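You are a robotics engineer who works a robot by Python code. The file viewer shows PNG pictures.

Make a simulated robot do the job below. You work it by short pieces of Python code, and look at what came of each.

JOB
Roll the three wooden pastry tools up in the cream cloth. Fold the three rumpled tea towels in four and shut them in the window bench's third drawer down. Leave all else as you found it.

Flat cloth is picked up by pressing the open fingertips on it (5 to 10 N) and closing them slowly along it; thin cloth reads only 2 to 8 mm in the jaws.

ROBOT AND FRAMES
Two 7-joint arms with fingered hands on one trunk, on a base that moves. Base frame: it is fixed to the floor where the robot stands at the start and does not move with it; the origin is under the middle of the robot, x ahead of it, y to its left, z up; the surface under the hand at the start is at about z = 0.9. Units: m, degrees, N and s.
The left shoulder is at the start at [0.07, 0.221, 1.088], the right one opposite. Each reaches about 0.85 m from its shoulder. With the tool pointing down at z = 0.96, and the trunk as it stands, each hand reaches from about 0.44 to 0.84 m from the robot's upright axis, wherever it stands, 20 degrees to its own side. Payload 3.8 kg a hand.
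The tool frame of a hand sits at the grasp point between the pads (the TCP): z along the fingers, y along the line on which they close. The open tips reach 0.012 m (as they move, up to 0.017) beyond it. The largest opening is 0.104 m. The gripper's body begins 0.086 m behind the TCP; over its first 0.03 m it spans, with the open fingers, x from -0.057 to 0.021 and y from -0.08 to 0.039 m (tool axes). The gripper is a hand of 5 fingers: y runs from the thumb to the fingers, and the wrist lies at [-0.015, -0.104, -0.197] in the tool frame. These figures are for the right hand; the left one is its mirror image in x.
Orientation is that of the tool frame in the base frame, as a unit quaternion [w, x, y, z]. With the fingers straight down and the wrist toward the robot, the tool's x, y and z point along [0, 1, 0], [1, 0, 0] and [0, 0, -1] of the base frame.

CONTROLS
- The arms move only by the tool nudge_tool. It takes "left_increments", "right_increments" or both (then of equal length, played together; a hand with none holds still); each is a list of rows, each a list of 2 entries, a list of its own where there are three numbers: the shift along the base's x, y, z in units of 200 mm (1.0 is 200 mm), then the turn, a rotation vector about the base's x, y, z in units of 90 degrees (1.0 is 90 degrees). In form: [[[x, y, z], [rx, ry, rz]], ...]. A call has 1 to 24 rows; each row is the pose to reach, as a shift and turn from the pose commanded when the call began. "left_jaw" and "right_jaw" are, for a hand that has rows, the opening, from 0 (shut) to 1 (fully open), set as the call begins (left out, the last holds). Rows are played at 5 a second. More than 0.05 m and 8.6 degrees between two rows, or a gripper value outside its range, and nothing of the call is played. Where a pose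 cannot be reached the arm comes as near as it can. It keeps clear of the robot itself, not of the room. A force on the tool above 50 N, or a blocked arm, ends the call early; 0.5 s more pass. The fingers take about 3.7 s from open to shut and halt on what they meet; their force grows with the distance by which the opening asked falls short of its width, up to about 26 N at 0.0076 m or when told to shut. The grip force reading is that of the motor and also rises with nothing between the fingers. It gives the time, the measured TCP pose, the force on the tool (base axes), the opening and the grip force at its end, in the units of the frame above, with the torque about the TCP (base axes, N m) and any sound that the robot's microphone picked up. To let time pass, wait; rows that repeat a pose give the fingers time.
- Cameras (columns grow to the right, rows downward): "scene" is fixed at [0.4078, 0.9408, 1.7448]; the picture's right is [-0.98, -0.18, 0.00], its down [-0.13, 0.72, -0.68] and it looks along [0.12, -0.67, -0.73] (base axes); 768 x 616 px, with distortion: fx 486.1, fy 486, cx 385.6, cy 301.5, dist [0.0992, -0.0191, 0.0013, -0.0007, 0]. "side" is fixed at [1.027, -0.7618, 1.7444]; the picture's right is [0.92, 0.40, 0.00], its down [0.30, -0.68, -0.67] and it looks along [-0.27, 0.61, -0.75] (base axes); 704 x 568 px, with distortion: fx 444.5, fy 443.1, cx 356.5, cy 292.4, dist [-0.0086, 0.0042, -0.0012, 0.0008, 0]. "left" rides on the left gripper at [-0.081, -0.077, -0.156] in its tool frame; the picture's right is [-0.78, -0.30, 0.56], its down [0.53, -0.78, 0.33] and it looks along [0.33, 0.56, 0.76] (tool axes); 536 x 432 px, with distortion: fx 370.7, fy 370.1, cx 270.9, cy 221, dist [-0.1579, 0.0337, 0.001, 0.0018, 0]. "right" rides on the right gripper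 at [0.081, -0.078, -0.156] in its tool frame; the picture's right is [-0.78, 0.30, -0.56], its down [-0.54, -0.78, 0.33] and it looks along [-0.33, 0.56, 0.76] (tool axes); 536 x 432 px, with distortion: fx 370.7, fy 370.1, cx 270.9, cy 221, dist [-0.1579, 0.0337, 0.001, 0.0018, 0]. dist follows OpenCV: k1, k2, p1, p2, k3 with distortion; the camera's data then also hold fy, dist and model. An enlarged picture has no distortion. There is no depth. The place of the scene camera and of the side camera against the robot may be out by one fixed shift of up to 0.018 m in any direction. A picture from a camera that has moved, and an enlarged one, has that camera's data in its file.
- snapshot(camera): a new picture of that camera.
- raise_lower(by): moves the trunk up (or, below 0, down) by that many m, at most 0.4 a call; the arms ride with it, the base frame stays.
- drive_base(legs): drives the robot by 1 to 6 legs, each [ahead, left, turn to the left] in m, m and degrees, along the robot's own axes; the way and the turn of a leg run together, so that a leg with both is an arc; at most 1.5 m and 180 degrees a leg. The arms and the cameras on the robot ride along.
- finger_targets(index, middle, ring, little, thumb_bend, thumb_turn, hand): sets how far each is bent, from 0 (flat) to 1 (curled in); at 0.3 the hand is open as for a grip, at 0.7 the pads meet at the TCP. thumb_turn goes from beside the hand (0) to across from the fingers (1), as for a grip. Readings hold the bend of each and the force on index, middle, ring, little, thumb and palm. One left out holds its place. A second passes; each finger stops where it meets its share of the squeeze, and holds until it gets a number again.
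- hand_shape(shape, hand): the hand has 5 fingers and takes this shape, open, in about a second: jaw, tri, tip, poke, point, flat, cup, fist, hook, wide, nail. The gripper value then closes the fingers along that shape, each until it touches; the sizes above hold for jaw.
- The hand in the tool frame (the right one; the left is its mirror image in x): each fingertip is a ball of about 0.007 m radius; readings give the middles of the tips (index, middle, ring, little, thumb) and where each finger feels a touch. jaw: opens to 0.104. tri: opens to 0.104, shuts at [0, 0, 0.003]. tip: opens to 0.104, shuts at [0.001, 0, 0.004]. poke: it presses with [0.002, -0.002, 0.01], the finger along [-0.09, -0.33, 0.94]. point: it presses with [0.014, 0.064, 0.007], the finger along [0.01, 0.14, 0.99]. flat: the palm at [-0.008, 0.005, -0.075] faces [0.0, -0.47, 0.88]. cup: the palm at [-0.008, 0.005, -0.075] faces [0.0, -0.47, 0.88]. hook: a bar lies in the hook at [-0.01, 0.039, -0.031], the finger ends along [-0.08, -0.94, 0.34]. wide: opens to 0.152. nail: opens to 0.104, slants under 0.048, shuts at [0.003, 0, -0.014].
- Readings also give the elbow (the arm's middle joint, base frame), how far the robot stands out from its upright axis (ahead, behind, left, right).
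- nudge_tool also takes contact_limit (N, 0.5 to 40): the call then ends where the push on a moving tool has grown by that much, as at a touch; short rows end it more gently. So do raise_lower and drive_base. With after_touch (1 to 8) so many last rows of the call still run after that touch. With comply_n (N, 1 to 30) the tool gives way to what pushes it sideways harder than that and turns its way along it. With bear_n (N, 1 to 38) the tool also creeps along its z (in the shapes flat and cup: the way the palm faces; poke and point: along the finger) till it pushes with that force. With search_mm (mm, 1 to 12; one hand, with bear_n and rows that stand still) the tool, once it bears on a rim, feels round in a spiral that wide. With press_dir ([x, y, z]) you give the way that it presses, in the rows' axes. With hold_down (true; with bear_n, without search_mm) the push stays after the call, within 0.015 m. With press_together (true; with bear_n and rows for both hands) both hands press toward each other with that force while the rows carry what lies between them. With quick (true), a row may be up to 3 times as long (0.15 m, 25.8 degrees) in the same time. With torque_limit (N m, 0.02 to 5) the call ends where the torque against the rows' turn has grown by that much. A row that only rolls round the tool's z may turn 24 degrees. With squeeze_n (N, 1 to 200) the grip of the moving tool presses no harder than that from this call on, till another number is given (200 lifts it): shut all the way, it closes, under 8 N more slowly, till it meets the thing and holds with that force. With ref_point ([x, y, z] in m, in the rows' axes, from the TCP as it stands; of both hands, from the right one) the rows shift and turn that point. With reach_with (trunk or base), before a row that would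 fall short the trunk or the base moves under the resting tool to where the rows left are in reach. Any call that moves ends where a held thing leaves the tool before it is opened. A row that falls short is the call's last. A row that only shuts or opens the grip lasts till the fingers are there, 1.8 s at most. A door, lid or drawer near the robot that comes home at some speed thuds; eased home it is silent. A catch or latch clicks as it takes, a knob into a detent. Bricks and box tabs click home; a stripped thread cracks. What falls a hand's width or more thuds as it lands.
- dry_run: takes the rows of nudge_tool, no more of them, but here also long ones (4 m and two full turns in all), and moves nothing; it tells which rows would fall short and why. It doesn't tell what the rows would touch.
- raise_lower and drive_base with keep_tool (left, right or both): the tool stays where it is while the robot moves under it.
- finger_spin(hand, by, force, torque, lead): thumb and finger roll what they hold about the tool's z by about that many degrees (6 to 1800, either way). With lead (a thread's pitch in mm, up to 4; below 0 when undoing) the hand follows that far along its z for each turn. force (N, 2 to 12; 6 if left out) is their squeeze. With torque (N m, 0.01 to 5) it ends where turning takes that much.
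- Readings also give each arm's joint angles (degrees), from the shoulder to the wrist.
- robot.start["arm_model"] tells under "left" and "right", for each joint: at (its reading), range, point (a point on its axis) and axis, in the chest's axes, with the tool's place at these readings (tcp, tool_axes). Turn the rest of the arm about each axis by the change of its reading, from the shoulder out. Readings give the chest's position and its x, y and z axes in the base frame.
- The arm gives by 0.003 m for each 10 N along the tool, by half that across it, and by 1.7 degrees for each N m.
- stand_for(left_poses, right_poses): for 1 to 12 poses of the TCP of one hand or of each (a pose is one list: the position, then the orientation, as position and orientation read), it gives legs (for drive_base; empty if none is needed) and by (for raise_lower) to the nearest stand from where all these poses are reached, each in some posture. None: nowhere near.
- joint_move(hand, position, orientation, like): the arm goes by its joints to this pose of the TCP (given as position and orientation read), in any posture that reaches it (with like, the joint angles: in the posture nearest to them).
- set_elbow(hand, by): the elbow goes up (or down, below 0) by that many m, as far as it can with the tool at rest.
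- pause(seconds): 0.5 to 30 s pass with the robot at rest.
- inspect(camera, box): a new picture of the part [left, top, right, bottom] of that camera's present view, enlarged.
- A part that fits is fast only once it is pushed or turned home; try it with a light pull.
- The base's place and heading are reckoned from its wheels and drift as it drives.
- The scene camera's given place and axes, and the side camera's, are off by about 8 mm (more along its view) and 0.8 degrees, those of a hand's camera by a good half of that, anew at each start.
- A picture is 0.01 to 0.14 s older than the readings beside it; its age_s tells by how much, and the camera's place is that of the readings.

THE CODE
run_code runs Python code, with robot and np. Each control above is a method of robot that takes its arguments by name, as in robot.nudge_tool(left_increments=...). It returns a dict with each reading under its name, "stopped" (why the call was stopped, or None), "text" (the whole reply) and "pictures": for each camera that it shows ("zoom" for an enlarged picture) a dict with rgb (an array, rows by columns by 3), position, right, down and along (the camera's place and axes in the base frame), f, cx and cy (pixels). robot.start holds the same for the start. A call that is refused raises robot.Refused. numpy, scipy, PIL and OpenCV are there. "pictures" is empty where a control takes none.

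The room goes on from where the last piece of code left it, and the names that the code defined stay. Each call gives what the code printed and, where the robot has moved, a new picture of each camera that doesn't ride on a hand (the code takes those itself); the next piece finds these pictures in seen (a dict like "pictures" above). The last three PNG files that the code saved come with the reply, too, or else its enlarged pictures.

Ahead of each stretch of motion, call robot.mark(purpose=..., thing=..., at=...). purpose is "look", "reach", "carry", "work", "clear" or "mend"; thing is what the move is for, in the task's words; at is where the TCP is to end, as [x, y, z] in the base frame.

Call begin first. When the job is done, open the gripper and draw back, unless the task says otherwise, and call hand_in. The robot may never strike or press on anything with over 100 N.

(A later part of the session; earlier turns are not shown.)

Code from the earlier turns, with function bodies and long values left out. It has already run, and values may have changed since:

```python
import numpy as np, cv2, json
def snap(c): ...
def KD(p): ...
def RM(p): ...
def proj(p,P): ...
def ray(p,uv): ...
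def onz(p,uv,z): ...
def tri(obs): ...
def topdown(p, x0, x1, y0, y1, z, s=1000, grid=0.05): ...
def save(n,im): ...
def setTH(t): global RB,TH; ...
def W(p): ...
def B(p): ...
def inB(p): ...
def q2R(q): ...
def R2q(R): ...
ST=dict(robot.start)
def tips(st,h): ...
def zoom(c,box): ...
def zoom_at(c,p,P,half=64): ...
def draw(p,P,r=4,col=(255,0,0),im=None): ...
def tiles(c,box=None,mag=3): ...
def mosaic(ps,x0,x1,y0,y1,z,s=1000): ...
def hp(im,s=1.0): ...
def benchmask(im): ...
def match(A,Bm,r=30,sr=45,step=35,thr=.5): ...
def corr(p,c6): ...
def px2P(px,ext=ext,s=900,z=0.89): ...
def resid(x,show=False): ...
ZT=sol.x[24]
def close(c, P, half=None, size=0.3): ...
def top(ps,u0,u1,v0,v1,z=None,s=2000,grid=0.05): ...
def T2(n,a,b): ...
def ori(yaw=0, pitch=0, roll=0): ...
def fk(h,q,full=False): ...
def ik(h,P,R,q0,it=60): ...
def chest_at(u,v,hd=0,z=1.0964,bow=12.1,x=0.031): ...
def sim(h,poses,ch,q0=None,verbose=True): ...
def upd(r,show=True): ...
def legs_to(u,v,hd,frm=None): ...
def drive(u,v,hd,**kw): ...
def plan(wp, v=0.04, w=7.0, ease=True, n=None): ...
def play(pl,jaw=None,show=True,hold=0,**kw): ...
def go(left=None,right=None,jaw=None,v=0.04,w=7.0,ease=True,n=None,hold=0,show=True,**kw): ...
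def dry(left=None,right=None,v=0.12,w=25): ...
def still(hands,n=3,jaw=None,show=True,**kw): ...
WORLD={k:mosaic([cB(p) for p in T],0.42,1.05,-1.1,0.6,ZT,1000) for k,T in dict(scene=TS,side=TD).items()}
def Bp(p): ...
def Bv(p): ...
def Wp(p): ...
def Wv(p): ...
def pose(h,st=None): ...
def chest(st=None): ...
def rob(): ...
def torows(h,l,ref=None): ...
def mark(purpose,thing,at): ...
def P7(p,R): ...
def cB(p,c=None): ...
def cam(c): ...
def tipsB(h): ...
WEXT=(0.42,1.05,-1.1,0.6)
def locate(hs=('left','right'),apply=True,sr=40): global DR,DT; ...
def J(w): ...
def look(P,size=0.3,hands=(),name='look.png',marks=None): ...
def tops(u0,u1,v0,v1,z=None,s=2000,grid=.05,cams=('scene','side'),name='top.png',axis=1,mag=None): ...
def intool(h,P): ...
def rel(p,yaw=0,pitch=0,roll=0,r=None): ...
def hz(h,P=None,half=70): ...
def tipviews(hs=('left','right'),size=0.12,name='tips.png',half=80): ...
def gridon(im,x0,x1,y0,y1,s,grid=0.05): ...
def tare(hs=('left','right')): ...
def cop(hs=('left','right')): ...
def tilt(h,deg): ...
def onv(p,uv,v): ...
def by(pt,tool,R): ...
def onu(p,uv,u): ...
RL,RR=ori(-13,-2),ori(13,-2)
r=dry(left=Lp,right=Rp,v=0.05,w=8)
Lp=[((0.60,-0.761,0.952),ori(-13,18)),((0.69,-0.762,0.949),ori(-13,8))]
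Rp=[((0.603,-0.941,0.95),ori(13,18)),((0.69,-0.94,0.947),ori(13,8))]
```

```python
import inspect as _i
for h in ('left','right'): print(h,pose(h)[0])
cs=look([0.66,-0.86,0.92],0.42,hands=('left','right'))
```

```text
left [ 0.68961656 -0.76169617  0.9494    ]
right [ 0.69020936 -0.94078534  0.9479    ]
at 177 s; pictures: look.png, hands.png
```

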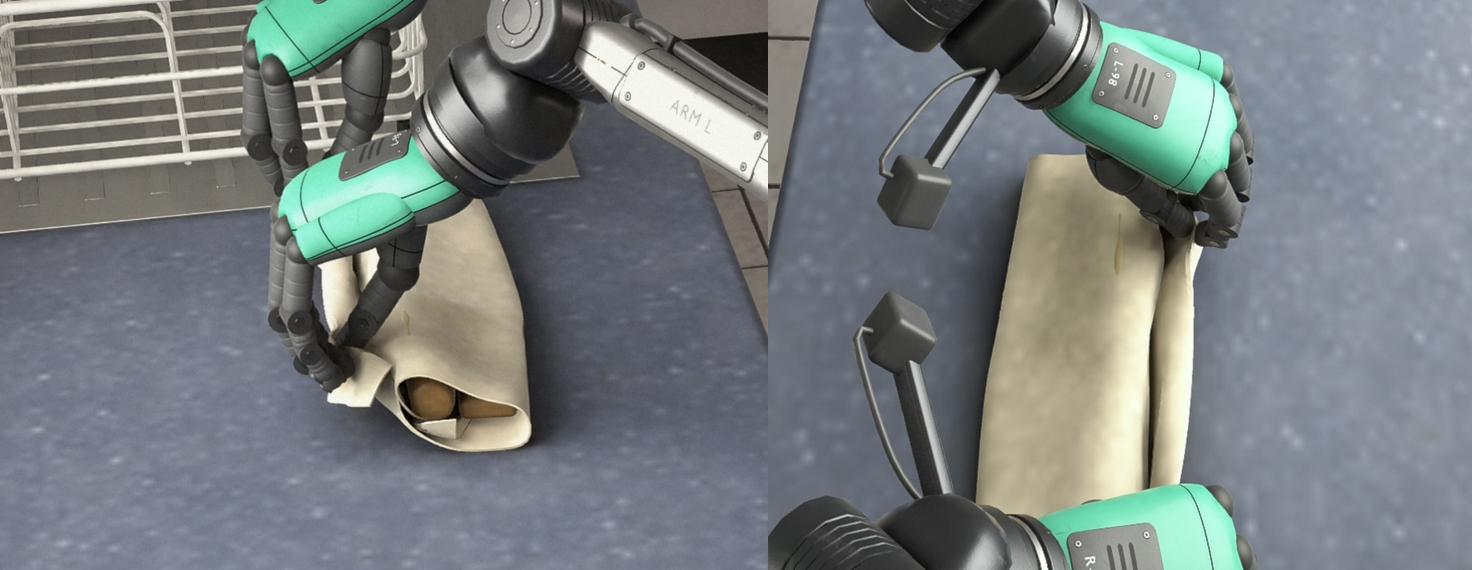

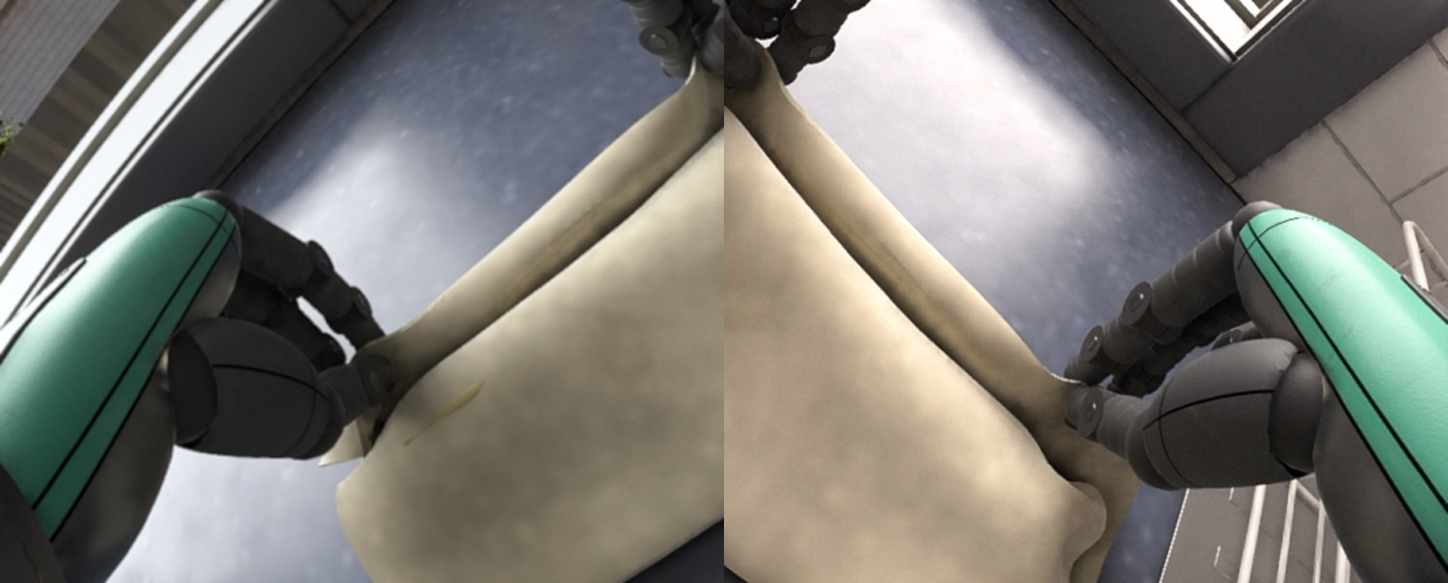

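```python
p1=close('scene',[0.66,-0.73,0.925],size=0.2); p2=close('side',[0.66,-0.98,0.925],size=0.24)
mk=[(u,-0.72,ZT) for u in np.arange(0.58,0.741,0.02)]+[(0.70,-0.72,z) for z in (0.92,0.94,0.96)]
save('a.png',draw(p1,mk,im=p1['rgb'].copy(),r=2)); save('b.png',p2['rgb'])
print(tipsB('left'));print(tipsB('right'))
print({k:v for k,v in ST.items() if k not in('text','pictures')})
```

```text
[[ 0.70492691 -0.77090535  0.94921477]
 [ 0.69481676 -0.75047545  0.94666445]
 [ 0.70157923 -0.73593622  0.94910161]
 [ 0.70433469 -0.72131616  0.96258943]
 [ 0.69038466 -0.76700787  0.94916355]]
[[ 0.69583939 -0.93195538  0.94424973]
 [ 0.69706933 -0.95026033  0.94399292]
 [ 0.6956224  -0.96858361  0.94709677]
 [ 0.7002033  -0.98231754  0.96101094]
 [ 0.68427808 -0.94012296  0.94486336]]
{'stopped': None, 'time_s': 176.7, 'left_position': [0.9347, -0.4642, 0.9494], 'left_orientation': [0.046, 0.654, 0.753, 0.055], 'left_ft_force': [-0.1, -0.3, -0.3], 'left_moment': [0.02, 0.0, 0.01], 'left_width': 0.0022, 'left_grasp_force': 19.9, 'left_shape': 'jaw', 'left_bend': [0.64, 0.71, 0.7, 0.7, 0.73, 1.0], 'left_finger forces': [0.0, 0.0, 0.1, 0.1, 0.0, 0.1], 'left_fingertips': [[-0.0055, 0.0168, 0.0026], [0.0121, 0.0021, 0.0031], [0.0278, 0.0057, 0.0012], [0.0427, 0.007, -0.0122], [-0.005, 0.0019, 0.0005]], 'left_joint angles': [104.9, 48.0, -86.5, 105.1, 59.6, -63.6, 50.9], 'left_elbow': [0.5209, -0.2991, 1.101], 'right_position': [0.9999, -0.631, 0.9479], 'right_orientation': [0.033, 0.465, 0.882, 0.064], 'right_ft_force': [0.1, -0.2, -0.1], 'right_moment': [0.0, 0.04, 0.03], 'right_width': 0.0, 'right_grasp_force': 20.1, 'right_shape': 'jaw', 'right_bend': [0.66, 0.71, 0.72, 0.72, 0.7, 1.0], 'right_finger forces': [0.0, 0.1, 0.1, 0.0, 0.0, 0.1], 'right_fingertips': [[0.0073, 0.0069, 0.0047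], [-0.0108, 0.0039, 0.0045], [-0.0283, -0.0012, 0.0006], [-0.0427, 0.0021, -0.013], [0.002, -0.006, 0.0022]], 'right_joint angles': [93.5, 38.3, -73.4, 102.3, -128.6, 72.5, -129.0], 'right_elbow': [0.835, -1.0339, 1.06], 'trunk travel left (down, up)': [-0.172, 0.284], 'robot x, y, heading': [0.4035, -0.7957, 20.7], 'stands out': [0.66, 0.34, 0.48, 0.45], 'chest position': [0.4334, -0.7819, 1.0967], 'chest axes': [[0.9121, 0.3524, -0.2096], [-0.3604, 0.9328, 0.0], [0.1956, 0.0755, 0.9778]], 'arm_model': {'left': {'at': [59.82, 81.78, -5.58, 110.37, 83.73, -97.85, 21.11], 'range': [[-66.0, 170.0], [-23.0, 147.0], [-147.0, 147.0], [2.0, 144.0], [-164.0, 164.0], [-115.0, 115.0], [-172.0, 172.0]], 'point': [[0.0396, 0.152, 0.0002], [0.0396, 0.221, 0.0002], [0.0505, 0.3077, -0.0061], [0.093, 0.5096, 0.0033], [0.1553, 0.4994, 0.0922], [0.2676, 0.4196, 0.2676], [0.3092, 0.4201, 0.2316]], 'axis': [[0.0, -1.0, -0.0001], [0.5025, -0.0001, 0.8646], [-0.1236, -0.9897, 0.0717], [0.8028, -0.1422, -0.579], [-0.5038, 0.3577, -0.7863], [-0.2293, -0.933, -0.2775], [-0.7563, -0.0087, 0.6542]], 'slides': [False, False, False, False, False, False, False], 'tcp': [0.4113, 0.4065, 0.0966], 'tool_axes': [[-0.0068, 1.0, 0.0055], [0.9776, 0.0055, 0.2103], [0.2102, 0.0068, -0.9776]]}, 'right': {'at': [110.86, 23.2, -65.41, 92.02, -115.66, 102.22, -119.51], 'range': [[-66.0, 170.0], [-23.0, 147.0], [-147.0, 147.0], [2.0, 144.0], [-164.0, 164.0], [-115.0, 115.0], [-172.0, 172.0]], 'point': [[0.0396, -0.1522, 0.0002], [0.0396, -0.2212, 0.0002], [0.1149, -0.2557, 0.0289], [0.2959, -0.3115, 0.1111], [0.3379, -0.2332, 0.1743], [0.3727, -0.0438, 0.2869], [0.4141, -0.0436, 0.2507]], 'axis': [[0.0, -1.0, -0.0001], [0.3564, 0.0001, -0.9343], [0.8588, -0.3939, 0.3276], [-0.4772, -0.3826, 0.7911], [0.1559, 0.8491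, 0.5047], [-0.5729, 0.4939, -0.6541], [0.7534, 0.0031, -0.6576]], 'slides': [False, False, False, False, False, False, False], 'tcp': [0.5155, -0.0281, 0.1154], 'tool_axes': [[-0.0014, 1.0, 0.0032], [0.9786, 0.0007, 0.206], [0.206, 0.0034, -0.9786]]}}, "left joints allow a turn about the tool's z of": [140.0, -150.0], "right joints allow a turn about the tool's z of": [140.0, -30.0], 'left_touch': [None, None, None, None, [-0.0403, 0.058, -0.0404]], 'stopped in row 6 (left hand)': 'the held thing left the tool; the commanded pose is now the measured one', 'left_mean force': [1.01, -1.3, 8.01], 'right_mean force': [0.67, 1.66, 9.11], 'right_touch': [None, None, None, None, [0.003, -0.0146, 0.0131]], 'stopped in row 8 (right hand)': "the force on the tool changed by as much as was asked; the commanded pose now lies on the row's line, as far along as the tool got", 'stopped in row 5 (left hand)': "the force on the tool changed by as much as was asked; the commanded pose now lies on the row's line, as far along as the tool got", 'stopped in row 2 (left hand)': 'the held thing left the tool; the commanded pose is now the measured one', 'stopped in row 8 (left hand)': "the force on the tool changed by as much as was asked; the commanded pose now lies on the row's line, as far along as the tool got", 'stopped in row 16 (left hand)': 'the held thing left the tool; the commanded pose is now the measured one'}
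at 177 s; pictures: a.png, b.png
```

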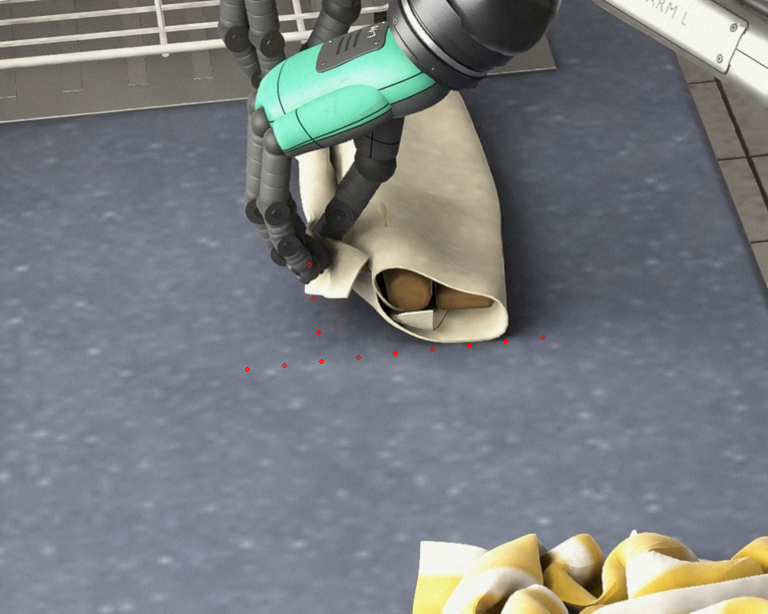

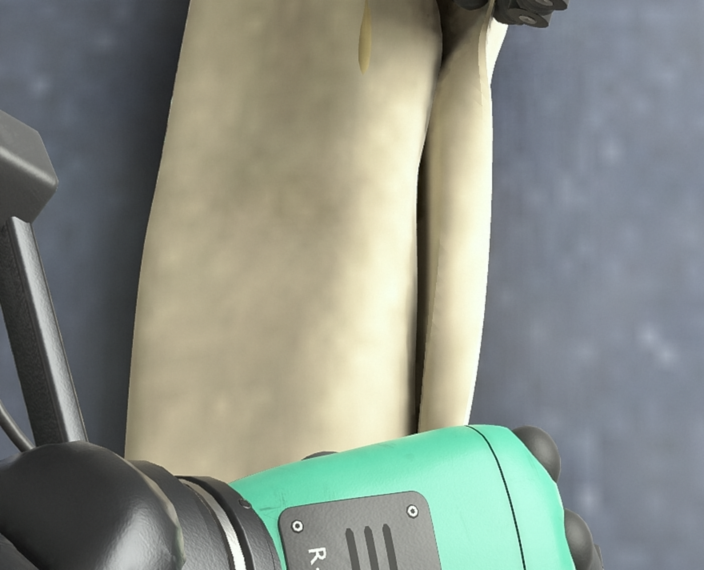

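```python
print(tri([(p1,(385,227)),(p2,(364,70))]) if False else '')
```

```text
at 177 s; pictures: none, as the robot has not moved
```

```python
CAM={'left':np.array([-0.081,-0.077,-0.156]),'right':np.array([0.081,-0.078,-0.156])}
MID={'left':np.array([0.011,0.059,0.004]),'right':np.array([-0.011,0.059,0.004])}
def camgap(L,R_): return (L[0]+L[1]@CAM['left'])-(R_[0]+R_[1]@CAM['right'])
print('now',camgap(pose('left'),pose('right')))
for yaw in(0,6,13):
  for roll in(0,5,8):
    L=by([0.735,-0.76,0.914],MID['left'],ori(-yaw,-32,-roll));R_=by([0.735,-0.955,0.912],MID['right'],ori(yaw,-32,roll))
    tl=np.array([[-0.006,0.059,0.003],[0.011,0.059,0.004],[0.028,0.06,0],[0.043,.057,-.019],[0,-.06,.002]])@L[1].T+L[0]
    print(yaw,roll,camgap(L,R_).round(3),tl.round(3).tolist())
L=by([0.735,-0.76,0.914],MID['left'],ori(-4,-32,-5));R_=by([0.735,-0.955,0.912],MID['right'],ori(4,-32,5))
dry([L],[R_])
```

```text
now [0.00048058 0.06631783 0.00138761]
0 0 [0.001 0.011 0.001] [[0.736, -0.777, 0.915], [0.735, -0.76, 0.914], [0.738, -0.743, 0.917], [0.745, -0.728, 0.935], [0.635, -0.771, 0.979]]
0 5 [0.001 0.048 0.001] [[0.736, -0.777, 0.916], [0.735, -0.76, 0.914], [0.738, -0.743, 0.915], [0.745, -0.726, 0.932], [0.635, -0.765, 0.979]]
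0 8 [0.001 0.071 0.001] [[0.736, -0.777, 0.917], [0.735, -0.76, 0.914], [0.738, -0.743, 0.914], [0.745, -0.725, 0.93], [0.635, -0.762, 0.98]]
6 0 [0.001 0.018 0.001] [[0.734, -0.777, 0.915], [0.735, -0.76, 0.914], [0.74, -0.743, 0.917], [0.749, -0.729, 0.935], [0.635, -0.761, 0.979]]
6 5 [0.001 0.055 0.001] [[0.734, -0.777, 0.916], [0.735, -0.76, 0.914], [0.74, -0.743, 0.915], [0.749, -0.728, 0.932], [0.635, -0.755, 0.979]]
6 8 [0.001 0.078 0.001] [[0.734, -0.777, 0.917], [0.735, -0.76, 0.914], [0.74, -0.743, 0.914], [0.749, -0.727, 0.93], [0.635, -0.751, 0.98]]
13 0 [0.001 0.03  0.001] [[0.732, -0.777, 0.915], [0.735, -0.76, 0.914], [0.742, -0.744, 0.917], [0.752, -0.731, 0.935], [0.635, -0.748, 0.979]]
13 5 [0.001 0.066 0.001] [[0.732, -0.777, 0.916], [0.735, -0.76, 0.914], [0.742, -0.744, 0.915], [0.753, -0.73, 0.932], [0.637, -0.743, 0.979]]
13 8 [0.001 0.088 0.001] [[0.732, -0.776, 0.917], [0.735, -0.76, 0.914], [0.742, -0.744, 0.914], [0.753, -0.729, 0.93], [0.637, -0.739, 0.98]]
dry: every row is in reach
left fingertips at the last pose, as now bent (base frame): [[0.947, -0.47, 0.938], [0.93, -0.456, 0.944], [0.929, -0.44, 0.942], [0.932, -0.422, 0.951], [0.936, -0.471, 0.948]]
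right fingertips at the last pose, as now bent (base frame): [[1.0, -0.633, 0.939], [1.004, -0.651, 0.94], [1.011, -0.667, 0.944], [1.026, -0.677, 0.953], [0.994, -0.642, 0.947]]
at 177 s; pictures: scene, side
```

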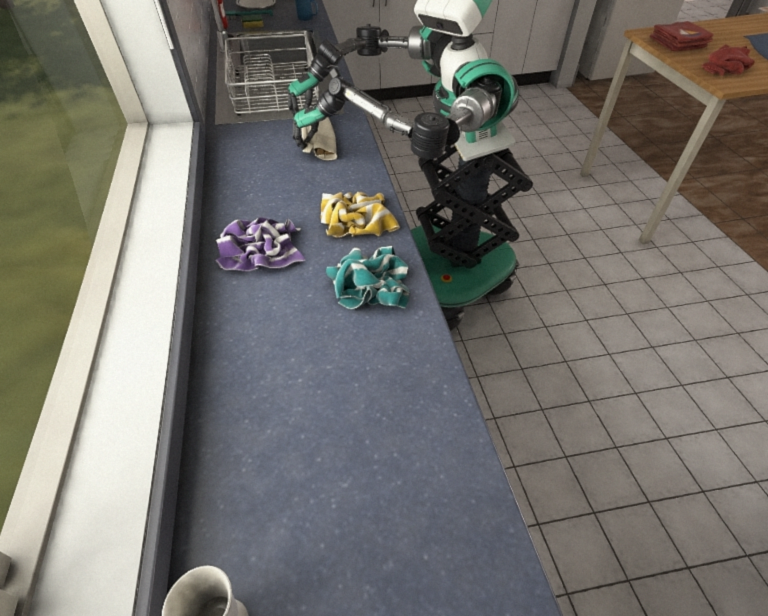

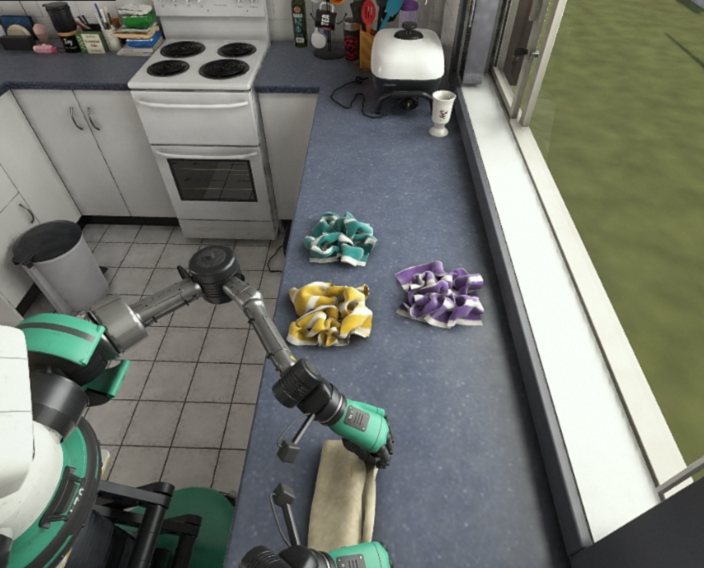

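```python
mark('work','cream cloth',[0.678,-0.85,0.953])
go(left=[([0.678,-0.762,0.953],None)],right=[([0.677,-0.941,0.951],None)],n=3,ease=False)
THB=np.array([0,-0.06,0.002])
def both(u,z,pitch,roll=10,yaw=0,vl=-0.775,vr=-0.945,tool=MID):
    return by([u,vl,z],tool['left'],ori(-yaw,pitch,-roll)),by([u-0.003,vr,z-0.003],tool['right'],ori(yaw,pitch,roll))
L3,R3=both(0.738,0.915,-33)
L1=([0.690,-0.763,0.972],ori(-11,0,-2));R1=([0.689,-0.941,0.970],ori(11,0,2))
L2=([0.695,-0.772,0.975],ori(-5,-18,-7));R2=([0.693,-0.940,0.972],ori(5,-18,7))
print([camgap((np.array(a[0]),a[1]),(np.array(b[0]),b[1])).round(3) for a,b in((L1,R1),(L2,R2),(L3,R3))])
mark('reach','cream cloth',L3[0])
go(left=[L1,L2,L3],right=[R1,R2,R3],jaw={'left':1,'right':1},n=17,hold=1)
print(tipsB('left').round(3),tipsB('right').round(3))
cs=look([0.66,-0.8,0.92],0.32,hands=('left','right'))
```

```text
t 178.5 stopped: None | rob [ 0.075 -0.879 -0.46 ] chest [ 0.108 -0.877  1.097]
  left [ 0.6782 -0.7613  0.9519] ypr [-13.1   8.2   0.2] F [ 0.8 -0.3 -0.1] w 0.0022 g 20.3 [0.0, 0.1, 0.0, 0.0, 0.0, 0.0] [105, 49, -86, 108, 59, -65, 52]
  right [ 0.677  -0.9412  0.9504] ypr [13.3  8.4  0.1] F [0.7 0.2 0. ] w 0.0 g 20.4 [0.0, 0.0, 0.0, 0.0, 0.0, 0.1] [94, 40, -73, 106, -129, 74, -128]
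[array([0.002, 0.059, 0.002]), array([0.003, 0.054, 0.003]), array([0.004, 0.061, 0.002])]
t 182.5 stopped: None | rob [ 0.075 -0.879 -0.46 ] chest [ 0.108 -0.877  1.096]
  left [ 0.6907 -0.7801  0.952 ] ypr [  0.4 -33.3  -9.9] F [0.2 0.2 0.3] w 0.0962 g 0.0 [0.1, 0.1, 0.1, 0.0, 0.1, 0.1] [106, 23, -82, 56, 94, -92, 35]
  right [ 0.6878 -0.9402  0.9491] ypr [  0.2 -33.5  10. ] F [-0.6 -0.7  0.1] w 0.0992 g 0.1 [0.1, 0.0, 0.0, 0.0, 0.1, 0.1] [100, 17, -69, 55, -98, 96, -143]
[[ 0.739 -0.791  0.918]
 [ 0.738 -0.776  0.914]
 [ 0.74  -0.759  0.915]
 [ 0.747 -0.74   0.93 ]
 [ 0.64  -0.776  0.983]] [[ 0.735 -0.928  0.916]
 [ 0.735 -0.945  0.912]
 [ 0.738 -0.961  0.912]
 [ 0.743 -0.979  0.927]
 [ 0.637 -0.946  0.979]]
at 183 s; pictures: scene, side, look.png, hands.png
```

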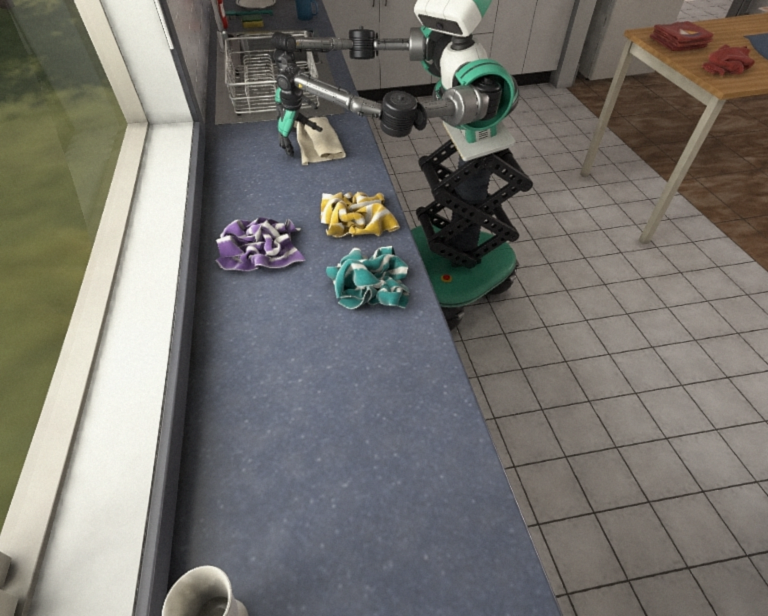

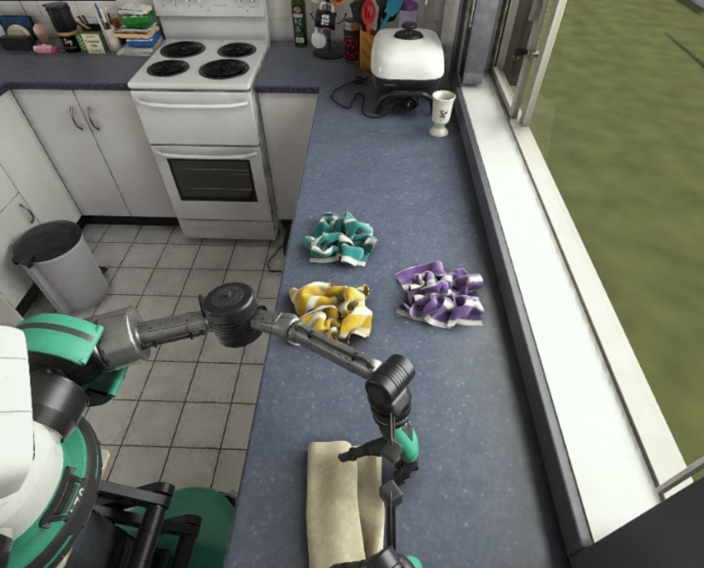

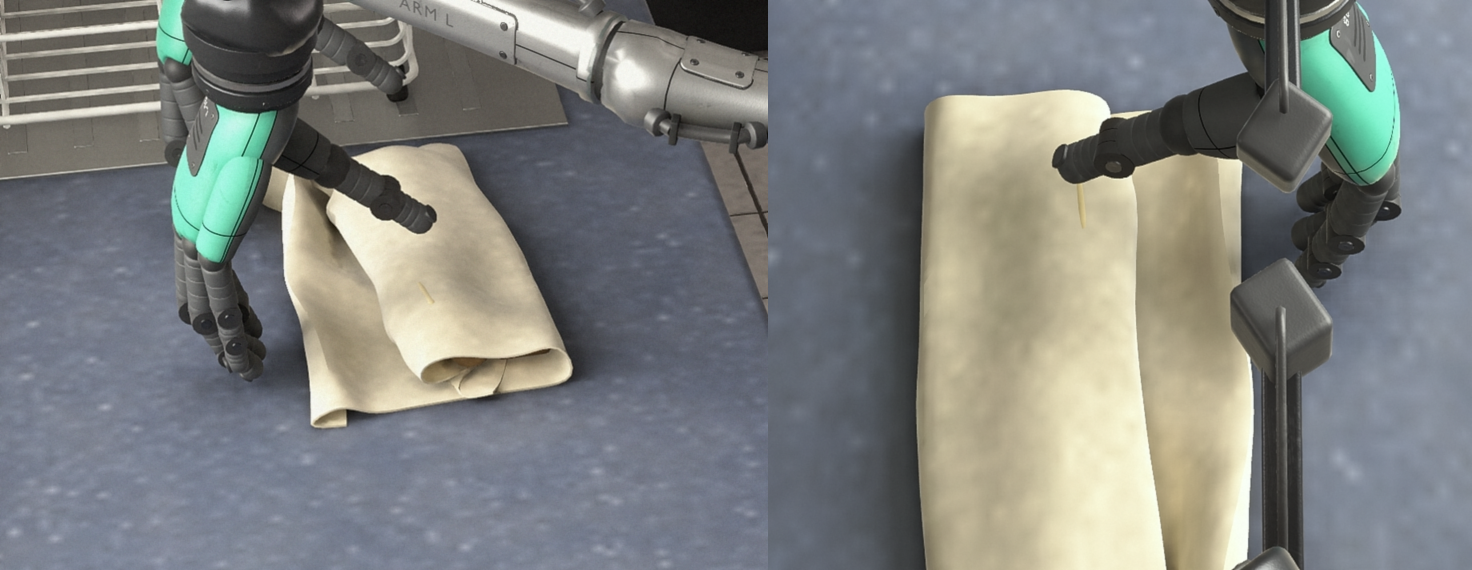

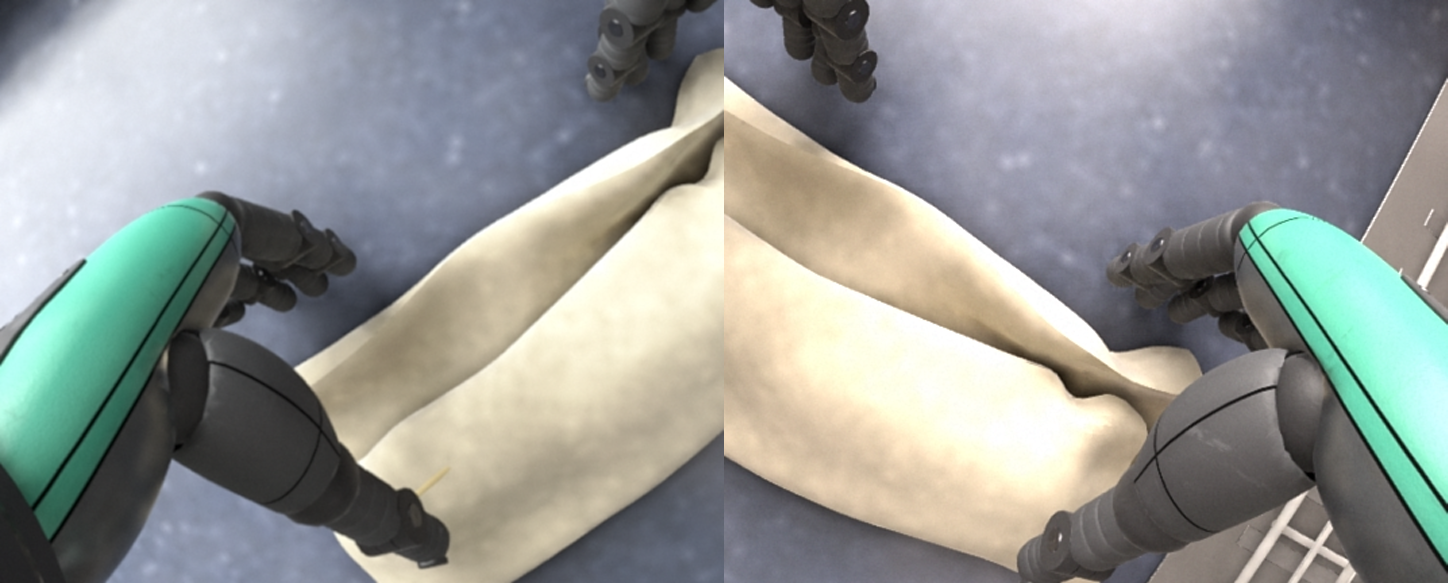

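```python
p1=close('scene',[0.65,-0.72,0.915],size=0.19)
mk=[(u,-0.72,ZT) for u in np.arange(0.56,0.741,0.02)]
save('a.png',draw(p1,mk,im=p1['rgb'].copy(),r=2))
o=tops(0.52,0.78,-1.04,-0.68,z=0.915,s=2000,grid=.02,cams=('side','left','right'),axis=0)
```

```text
at 187 s; pictures: a.png, top.png
```

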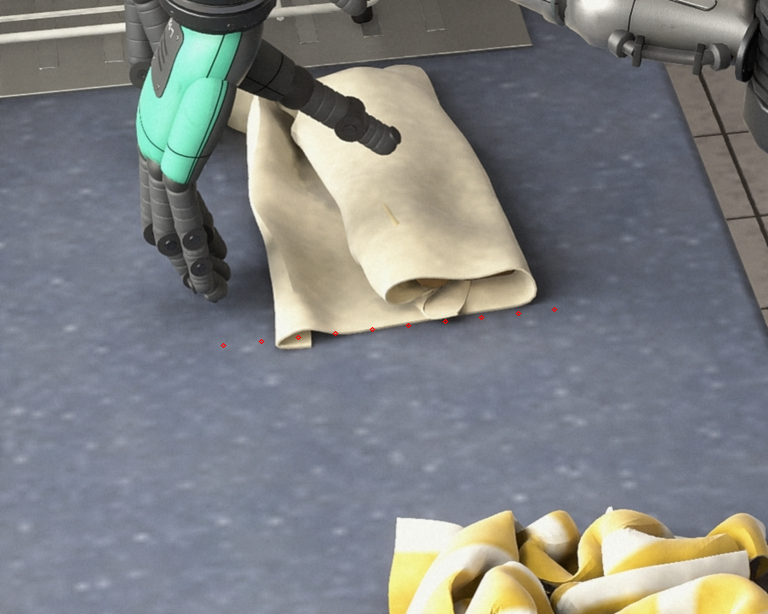

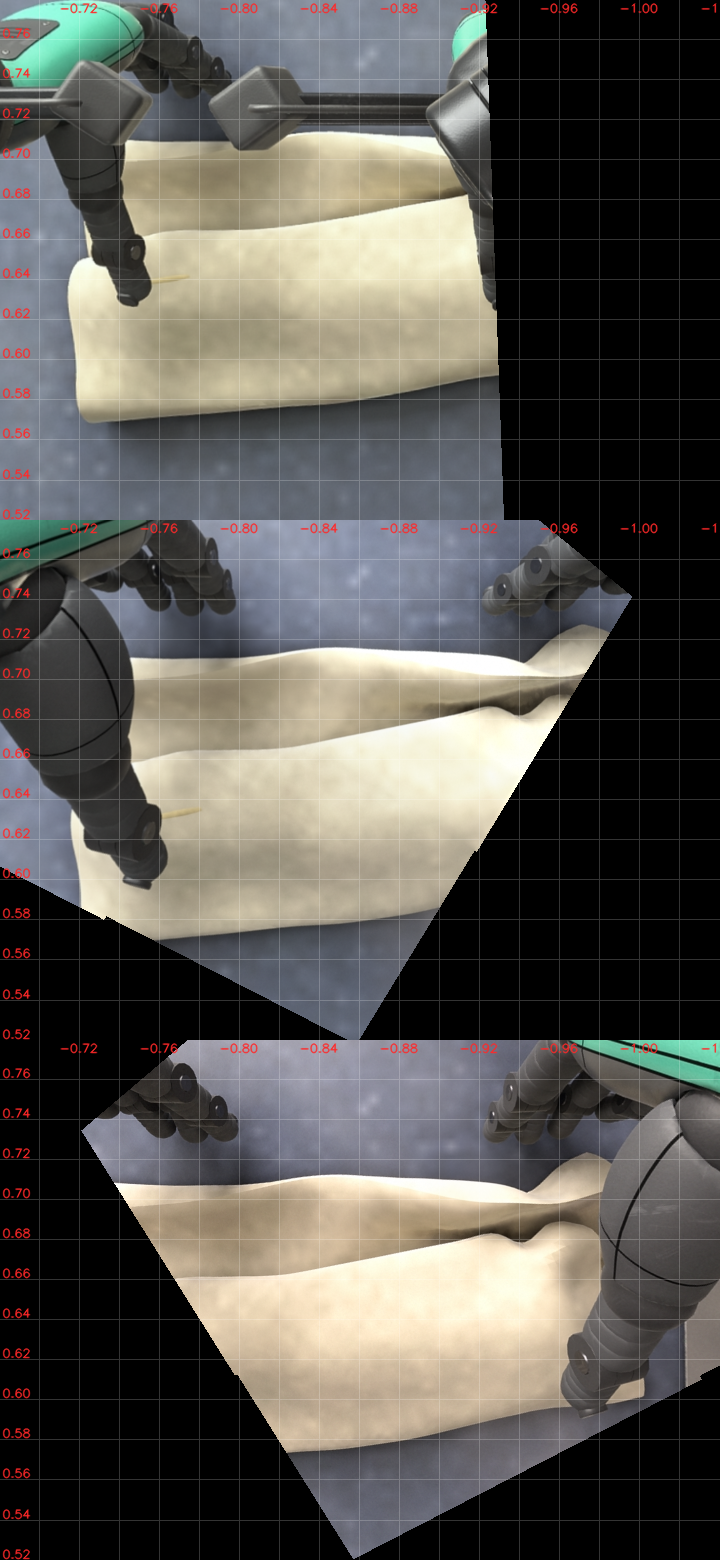

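```python
import os
print(os.getcwd(),os.listdir('.'))
print(WEXT,{k:(v.shape if hasattr(v,'shape') else type(v)) for k,v in WORLD.items()})
k=list(WORLD)[0]
ims=[]
for k in WORLD:
    m=WORLD[k]; m=m[0] if isinstance(m,tuple) else m
    ims.append(m)
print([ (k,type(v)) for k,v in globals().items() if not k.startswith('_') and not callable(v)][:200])
save('a.png',np.vstack(ims))
```

```text
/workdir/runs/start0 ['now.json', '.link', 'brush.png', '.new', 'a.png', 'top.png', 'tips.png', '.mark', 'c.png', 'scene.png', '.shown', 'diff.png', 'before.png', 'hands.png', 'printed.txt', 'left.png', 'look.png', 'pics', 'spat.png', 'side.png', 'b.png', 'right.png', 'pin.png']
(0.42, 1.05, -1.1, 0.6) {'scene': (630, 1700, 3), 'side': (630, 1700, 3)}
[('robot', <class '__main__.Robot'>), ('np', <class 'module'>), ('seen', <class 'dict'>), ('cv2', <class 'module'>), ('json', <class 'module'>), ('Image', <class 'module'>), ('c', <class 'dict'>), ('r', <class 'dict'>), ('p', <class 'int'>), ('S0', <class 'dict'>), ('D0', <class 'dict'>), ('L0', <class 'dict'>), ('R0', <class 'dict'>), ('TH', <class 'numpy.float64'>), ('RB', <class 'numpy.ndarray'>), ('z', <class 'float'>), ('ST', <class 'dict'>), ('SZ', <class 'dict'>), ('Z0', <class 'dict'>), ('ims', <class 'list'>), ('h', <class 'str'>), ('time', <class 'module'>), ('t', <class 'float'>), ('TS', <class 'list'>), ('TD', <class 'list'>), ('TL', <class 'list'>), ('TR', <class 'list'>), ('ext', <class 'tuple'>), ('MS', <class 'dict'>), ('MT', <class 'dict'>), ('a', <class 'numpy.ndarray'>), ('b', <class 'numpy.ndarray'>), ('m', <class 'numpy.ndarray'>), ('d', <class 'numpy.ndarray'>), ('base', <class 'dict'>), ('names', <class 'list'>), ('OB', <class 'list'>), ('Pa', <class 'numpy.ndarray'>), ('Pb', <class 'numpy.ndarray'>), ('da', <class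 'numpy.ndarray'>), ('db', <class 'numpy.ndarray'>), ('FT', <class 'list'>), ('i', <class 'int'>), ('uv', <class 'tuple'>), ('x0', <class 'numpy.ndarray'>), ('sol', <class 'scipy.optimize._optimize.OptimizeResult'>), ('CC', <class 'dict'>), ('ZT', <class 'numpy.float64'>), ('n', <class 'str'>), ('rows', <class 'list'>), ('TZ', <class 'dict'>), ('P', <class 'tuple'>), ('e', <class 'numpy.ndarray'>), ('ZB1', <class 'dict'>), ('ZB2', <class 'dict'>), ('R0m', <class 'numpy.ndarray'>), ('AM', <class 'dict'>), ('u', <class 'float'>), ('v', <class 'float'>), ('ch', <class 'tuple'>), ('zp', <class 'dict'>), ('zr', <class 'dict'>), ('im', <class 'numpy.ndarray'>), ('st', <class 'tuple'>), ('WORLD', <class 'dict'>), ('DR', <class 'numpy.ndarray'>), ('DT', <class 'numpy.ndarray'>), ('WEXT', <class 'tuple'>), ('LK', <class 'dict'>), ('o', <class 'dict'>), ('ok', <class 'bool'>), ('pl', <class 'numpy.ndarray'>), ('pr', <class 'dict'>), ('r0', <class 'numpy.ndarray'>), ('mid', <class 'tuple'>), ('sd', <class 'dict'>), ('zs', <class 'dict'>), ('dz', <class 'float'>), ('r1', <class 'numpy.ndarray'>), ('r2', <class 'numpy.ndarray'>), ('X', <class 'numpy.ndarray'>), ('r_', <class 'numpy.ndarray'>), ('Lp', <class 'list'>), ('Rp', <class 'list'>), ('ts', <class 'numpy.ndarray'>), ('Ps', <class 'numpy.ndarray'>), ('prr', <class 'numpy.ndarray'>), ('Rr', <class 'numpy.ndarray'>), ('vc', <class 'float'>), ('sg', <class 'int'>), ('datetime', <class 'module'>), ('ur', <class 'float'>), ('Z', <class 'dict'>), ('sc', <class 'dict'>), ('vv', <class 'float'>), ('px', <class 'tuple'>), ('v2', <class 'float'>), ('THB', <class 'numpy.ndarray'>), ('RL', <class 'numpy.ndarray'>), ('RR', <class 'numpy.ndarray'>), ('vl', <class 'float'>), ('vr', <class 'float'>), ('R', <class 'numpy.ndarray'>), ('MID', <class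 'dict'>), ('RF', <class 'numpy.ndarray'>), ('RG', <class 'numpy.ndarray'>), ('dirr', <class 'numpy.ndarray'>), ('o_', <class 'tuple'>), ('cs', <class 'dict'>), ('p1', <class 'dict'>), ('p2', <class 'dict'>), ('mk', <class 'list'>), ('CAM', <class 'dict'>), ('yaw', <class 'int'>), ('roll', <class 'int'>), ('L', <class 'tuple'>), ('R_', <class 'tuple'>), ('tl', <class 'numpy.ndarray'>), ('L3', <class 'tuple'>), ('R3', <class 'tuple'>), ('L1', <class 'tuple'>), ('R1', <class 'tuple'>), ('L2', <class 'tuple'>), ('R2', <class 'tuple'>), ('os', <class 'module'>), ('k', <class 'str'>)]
at 187 s; pictures: a.png
```

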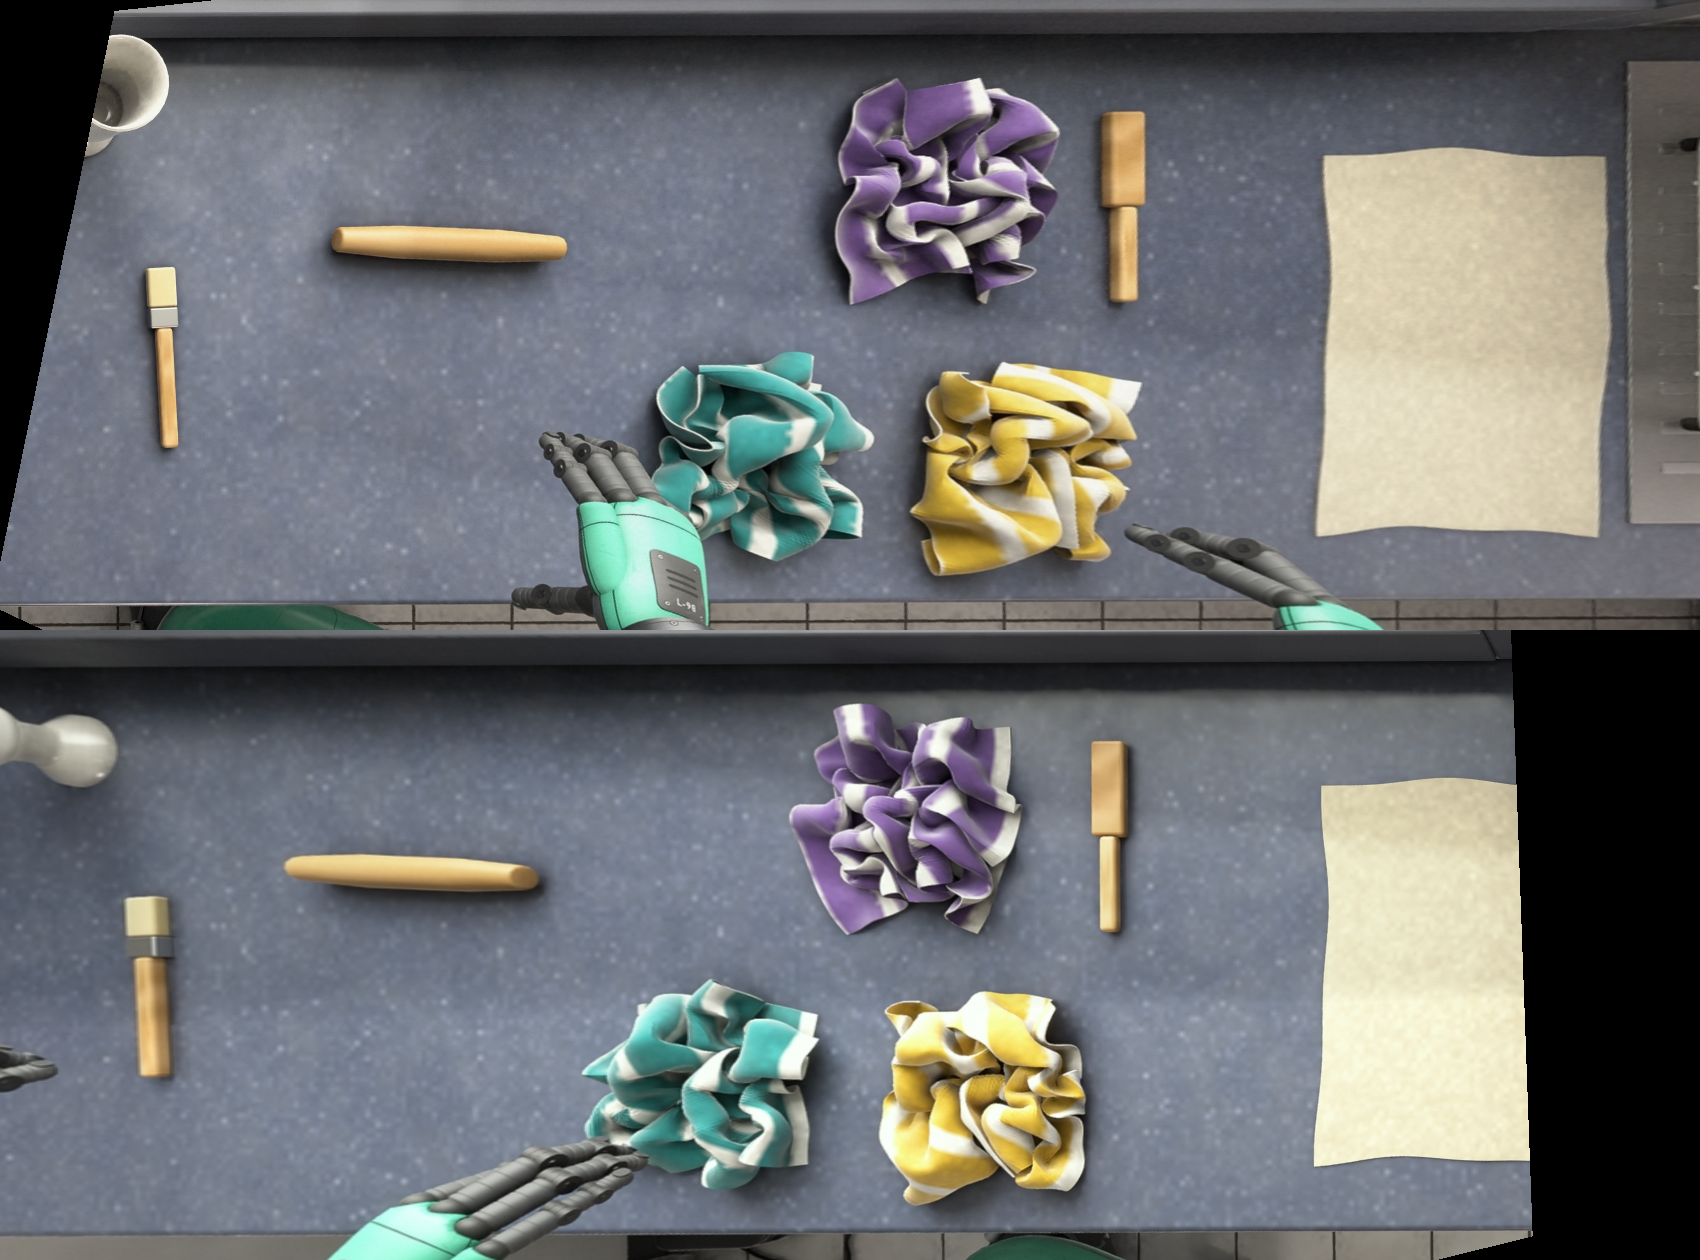

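```python
mark('reach','cream cloth',[0.58,-0.737,0.96])
go(left=[([0.685,-0.765,0.975],ori(2,-15,-7)),([0.62,-0.742,0.975],ori(5,0,-2)),([0.578,-0.737,0.958],ori(6,3,0))],
   right=[([0.685,-0.955,0.975],ori(2,-15,7)),([0.64,-0.973,0.975],ori(5,0,2)),([0.605,-0.978,0.956],ori(6,3,0))],jaw={'left':J(0.028),'right':J(0.028)},n=12,hold=1)
p1=close('scene',[0.62,-0.72,0.915],size=0.19)
save('a.png',p1['rgb'])
o=tops(0.52,0.78,-1.04,-0.68,z=0.915,s=2000,grid=.02,cams=('side','left','right'),axis=0)
save('hands.png',np.hstack([cv2.resize(cam(h)['rgb'],None,fx=1.35,fy=1.35,interpolation=cv2.INTER_CUBIC) for h in('left','right')]))
```

```text
t 189.8 stopped: None | rob [ 0.075 -0.879 -0.46 ] chest [ 0.108 -0.877  1.096]
  left [ 0.5783 -0.7367  0.9578] ypr [ 5.8  3.  -0. ] F [ 0.5 -0.2  0. ] w 0.0277 g 0.1 [0.1, 0.0, 0.1, 0.0, 0.0, 0.0] [112, 56, -89, 127, 61, -85, 78]
  right [ 0.6049 -0.978   0.956 ] ypr [ 5.8  3.5 -0.2] F [ 0.3 -0.2  0.2] w 0.0279 g 0.0 [0.0, 0.0, 0.0, 0.0, 0.0, 0.0] [95, 48, -72, 120, -124, 85, -117]
at 190 s; pictures: scene, side, a.png, top.png, hands.png
```

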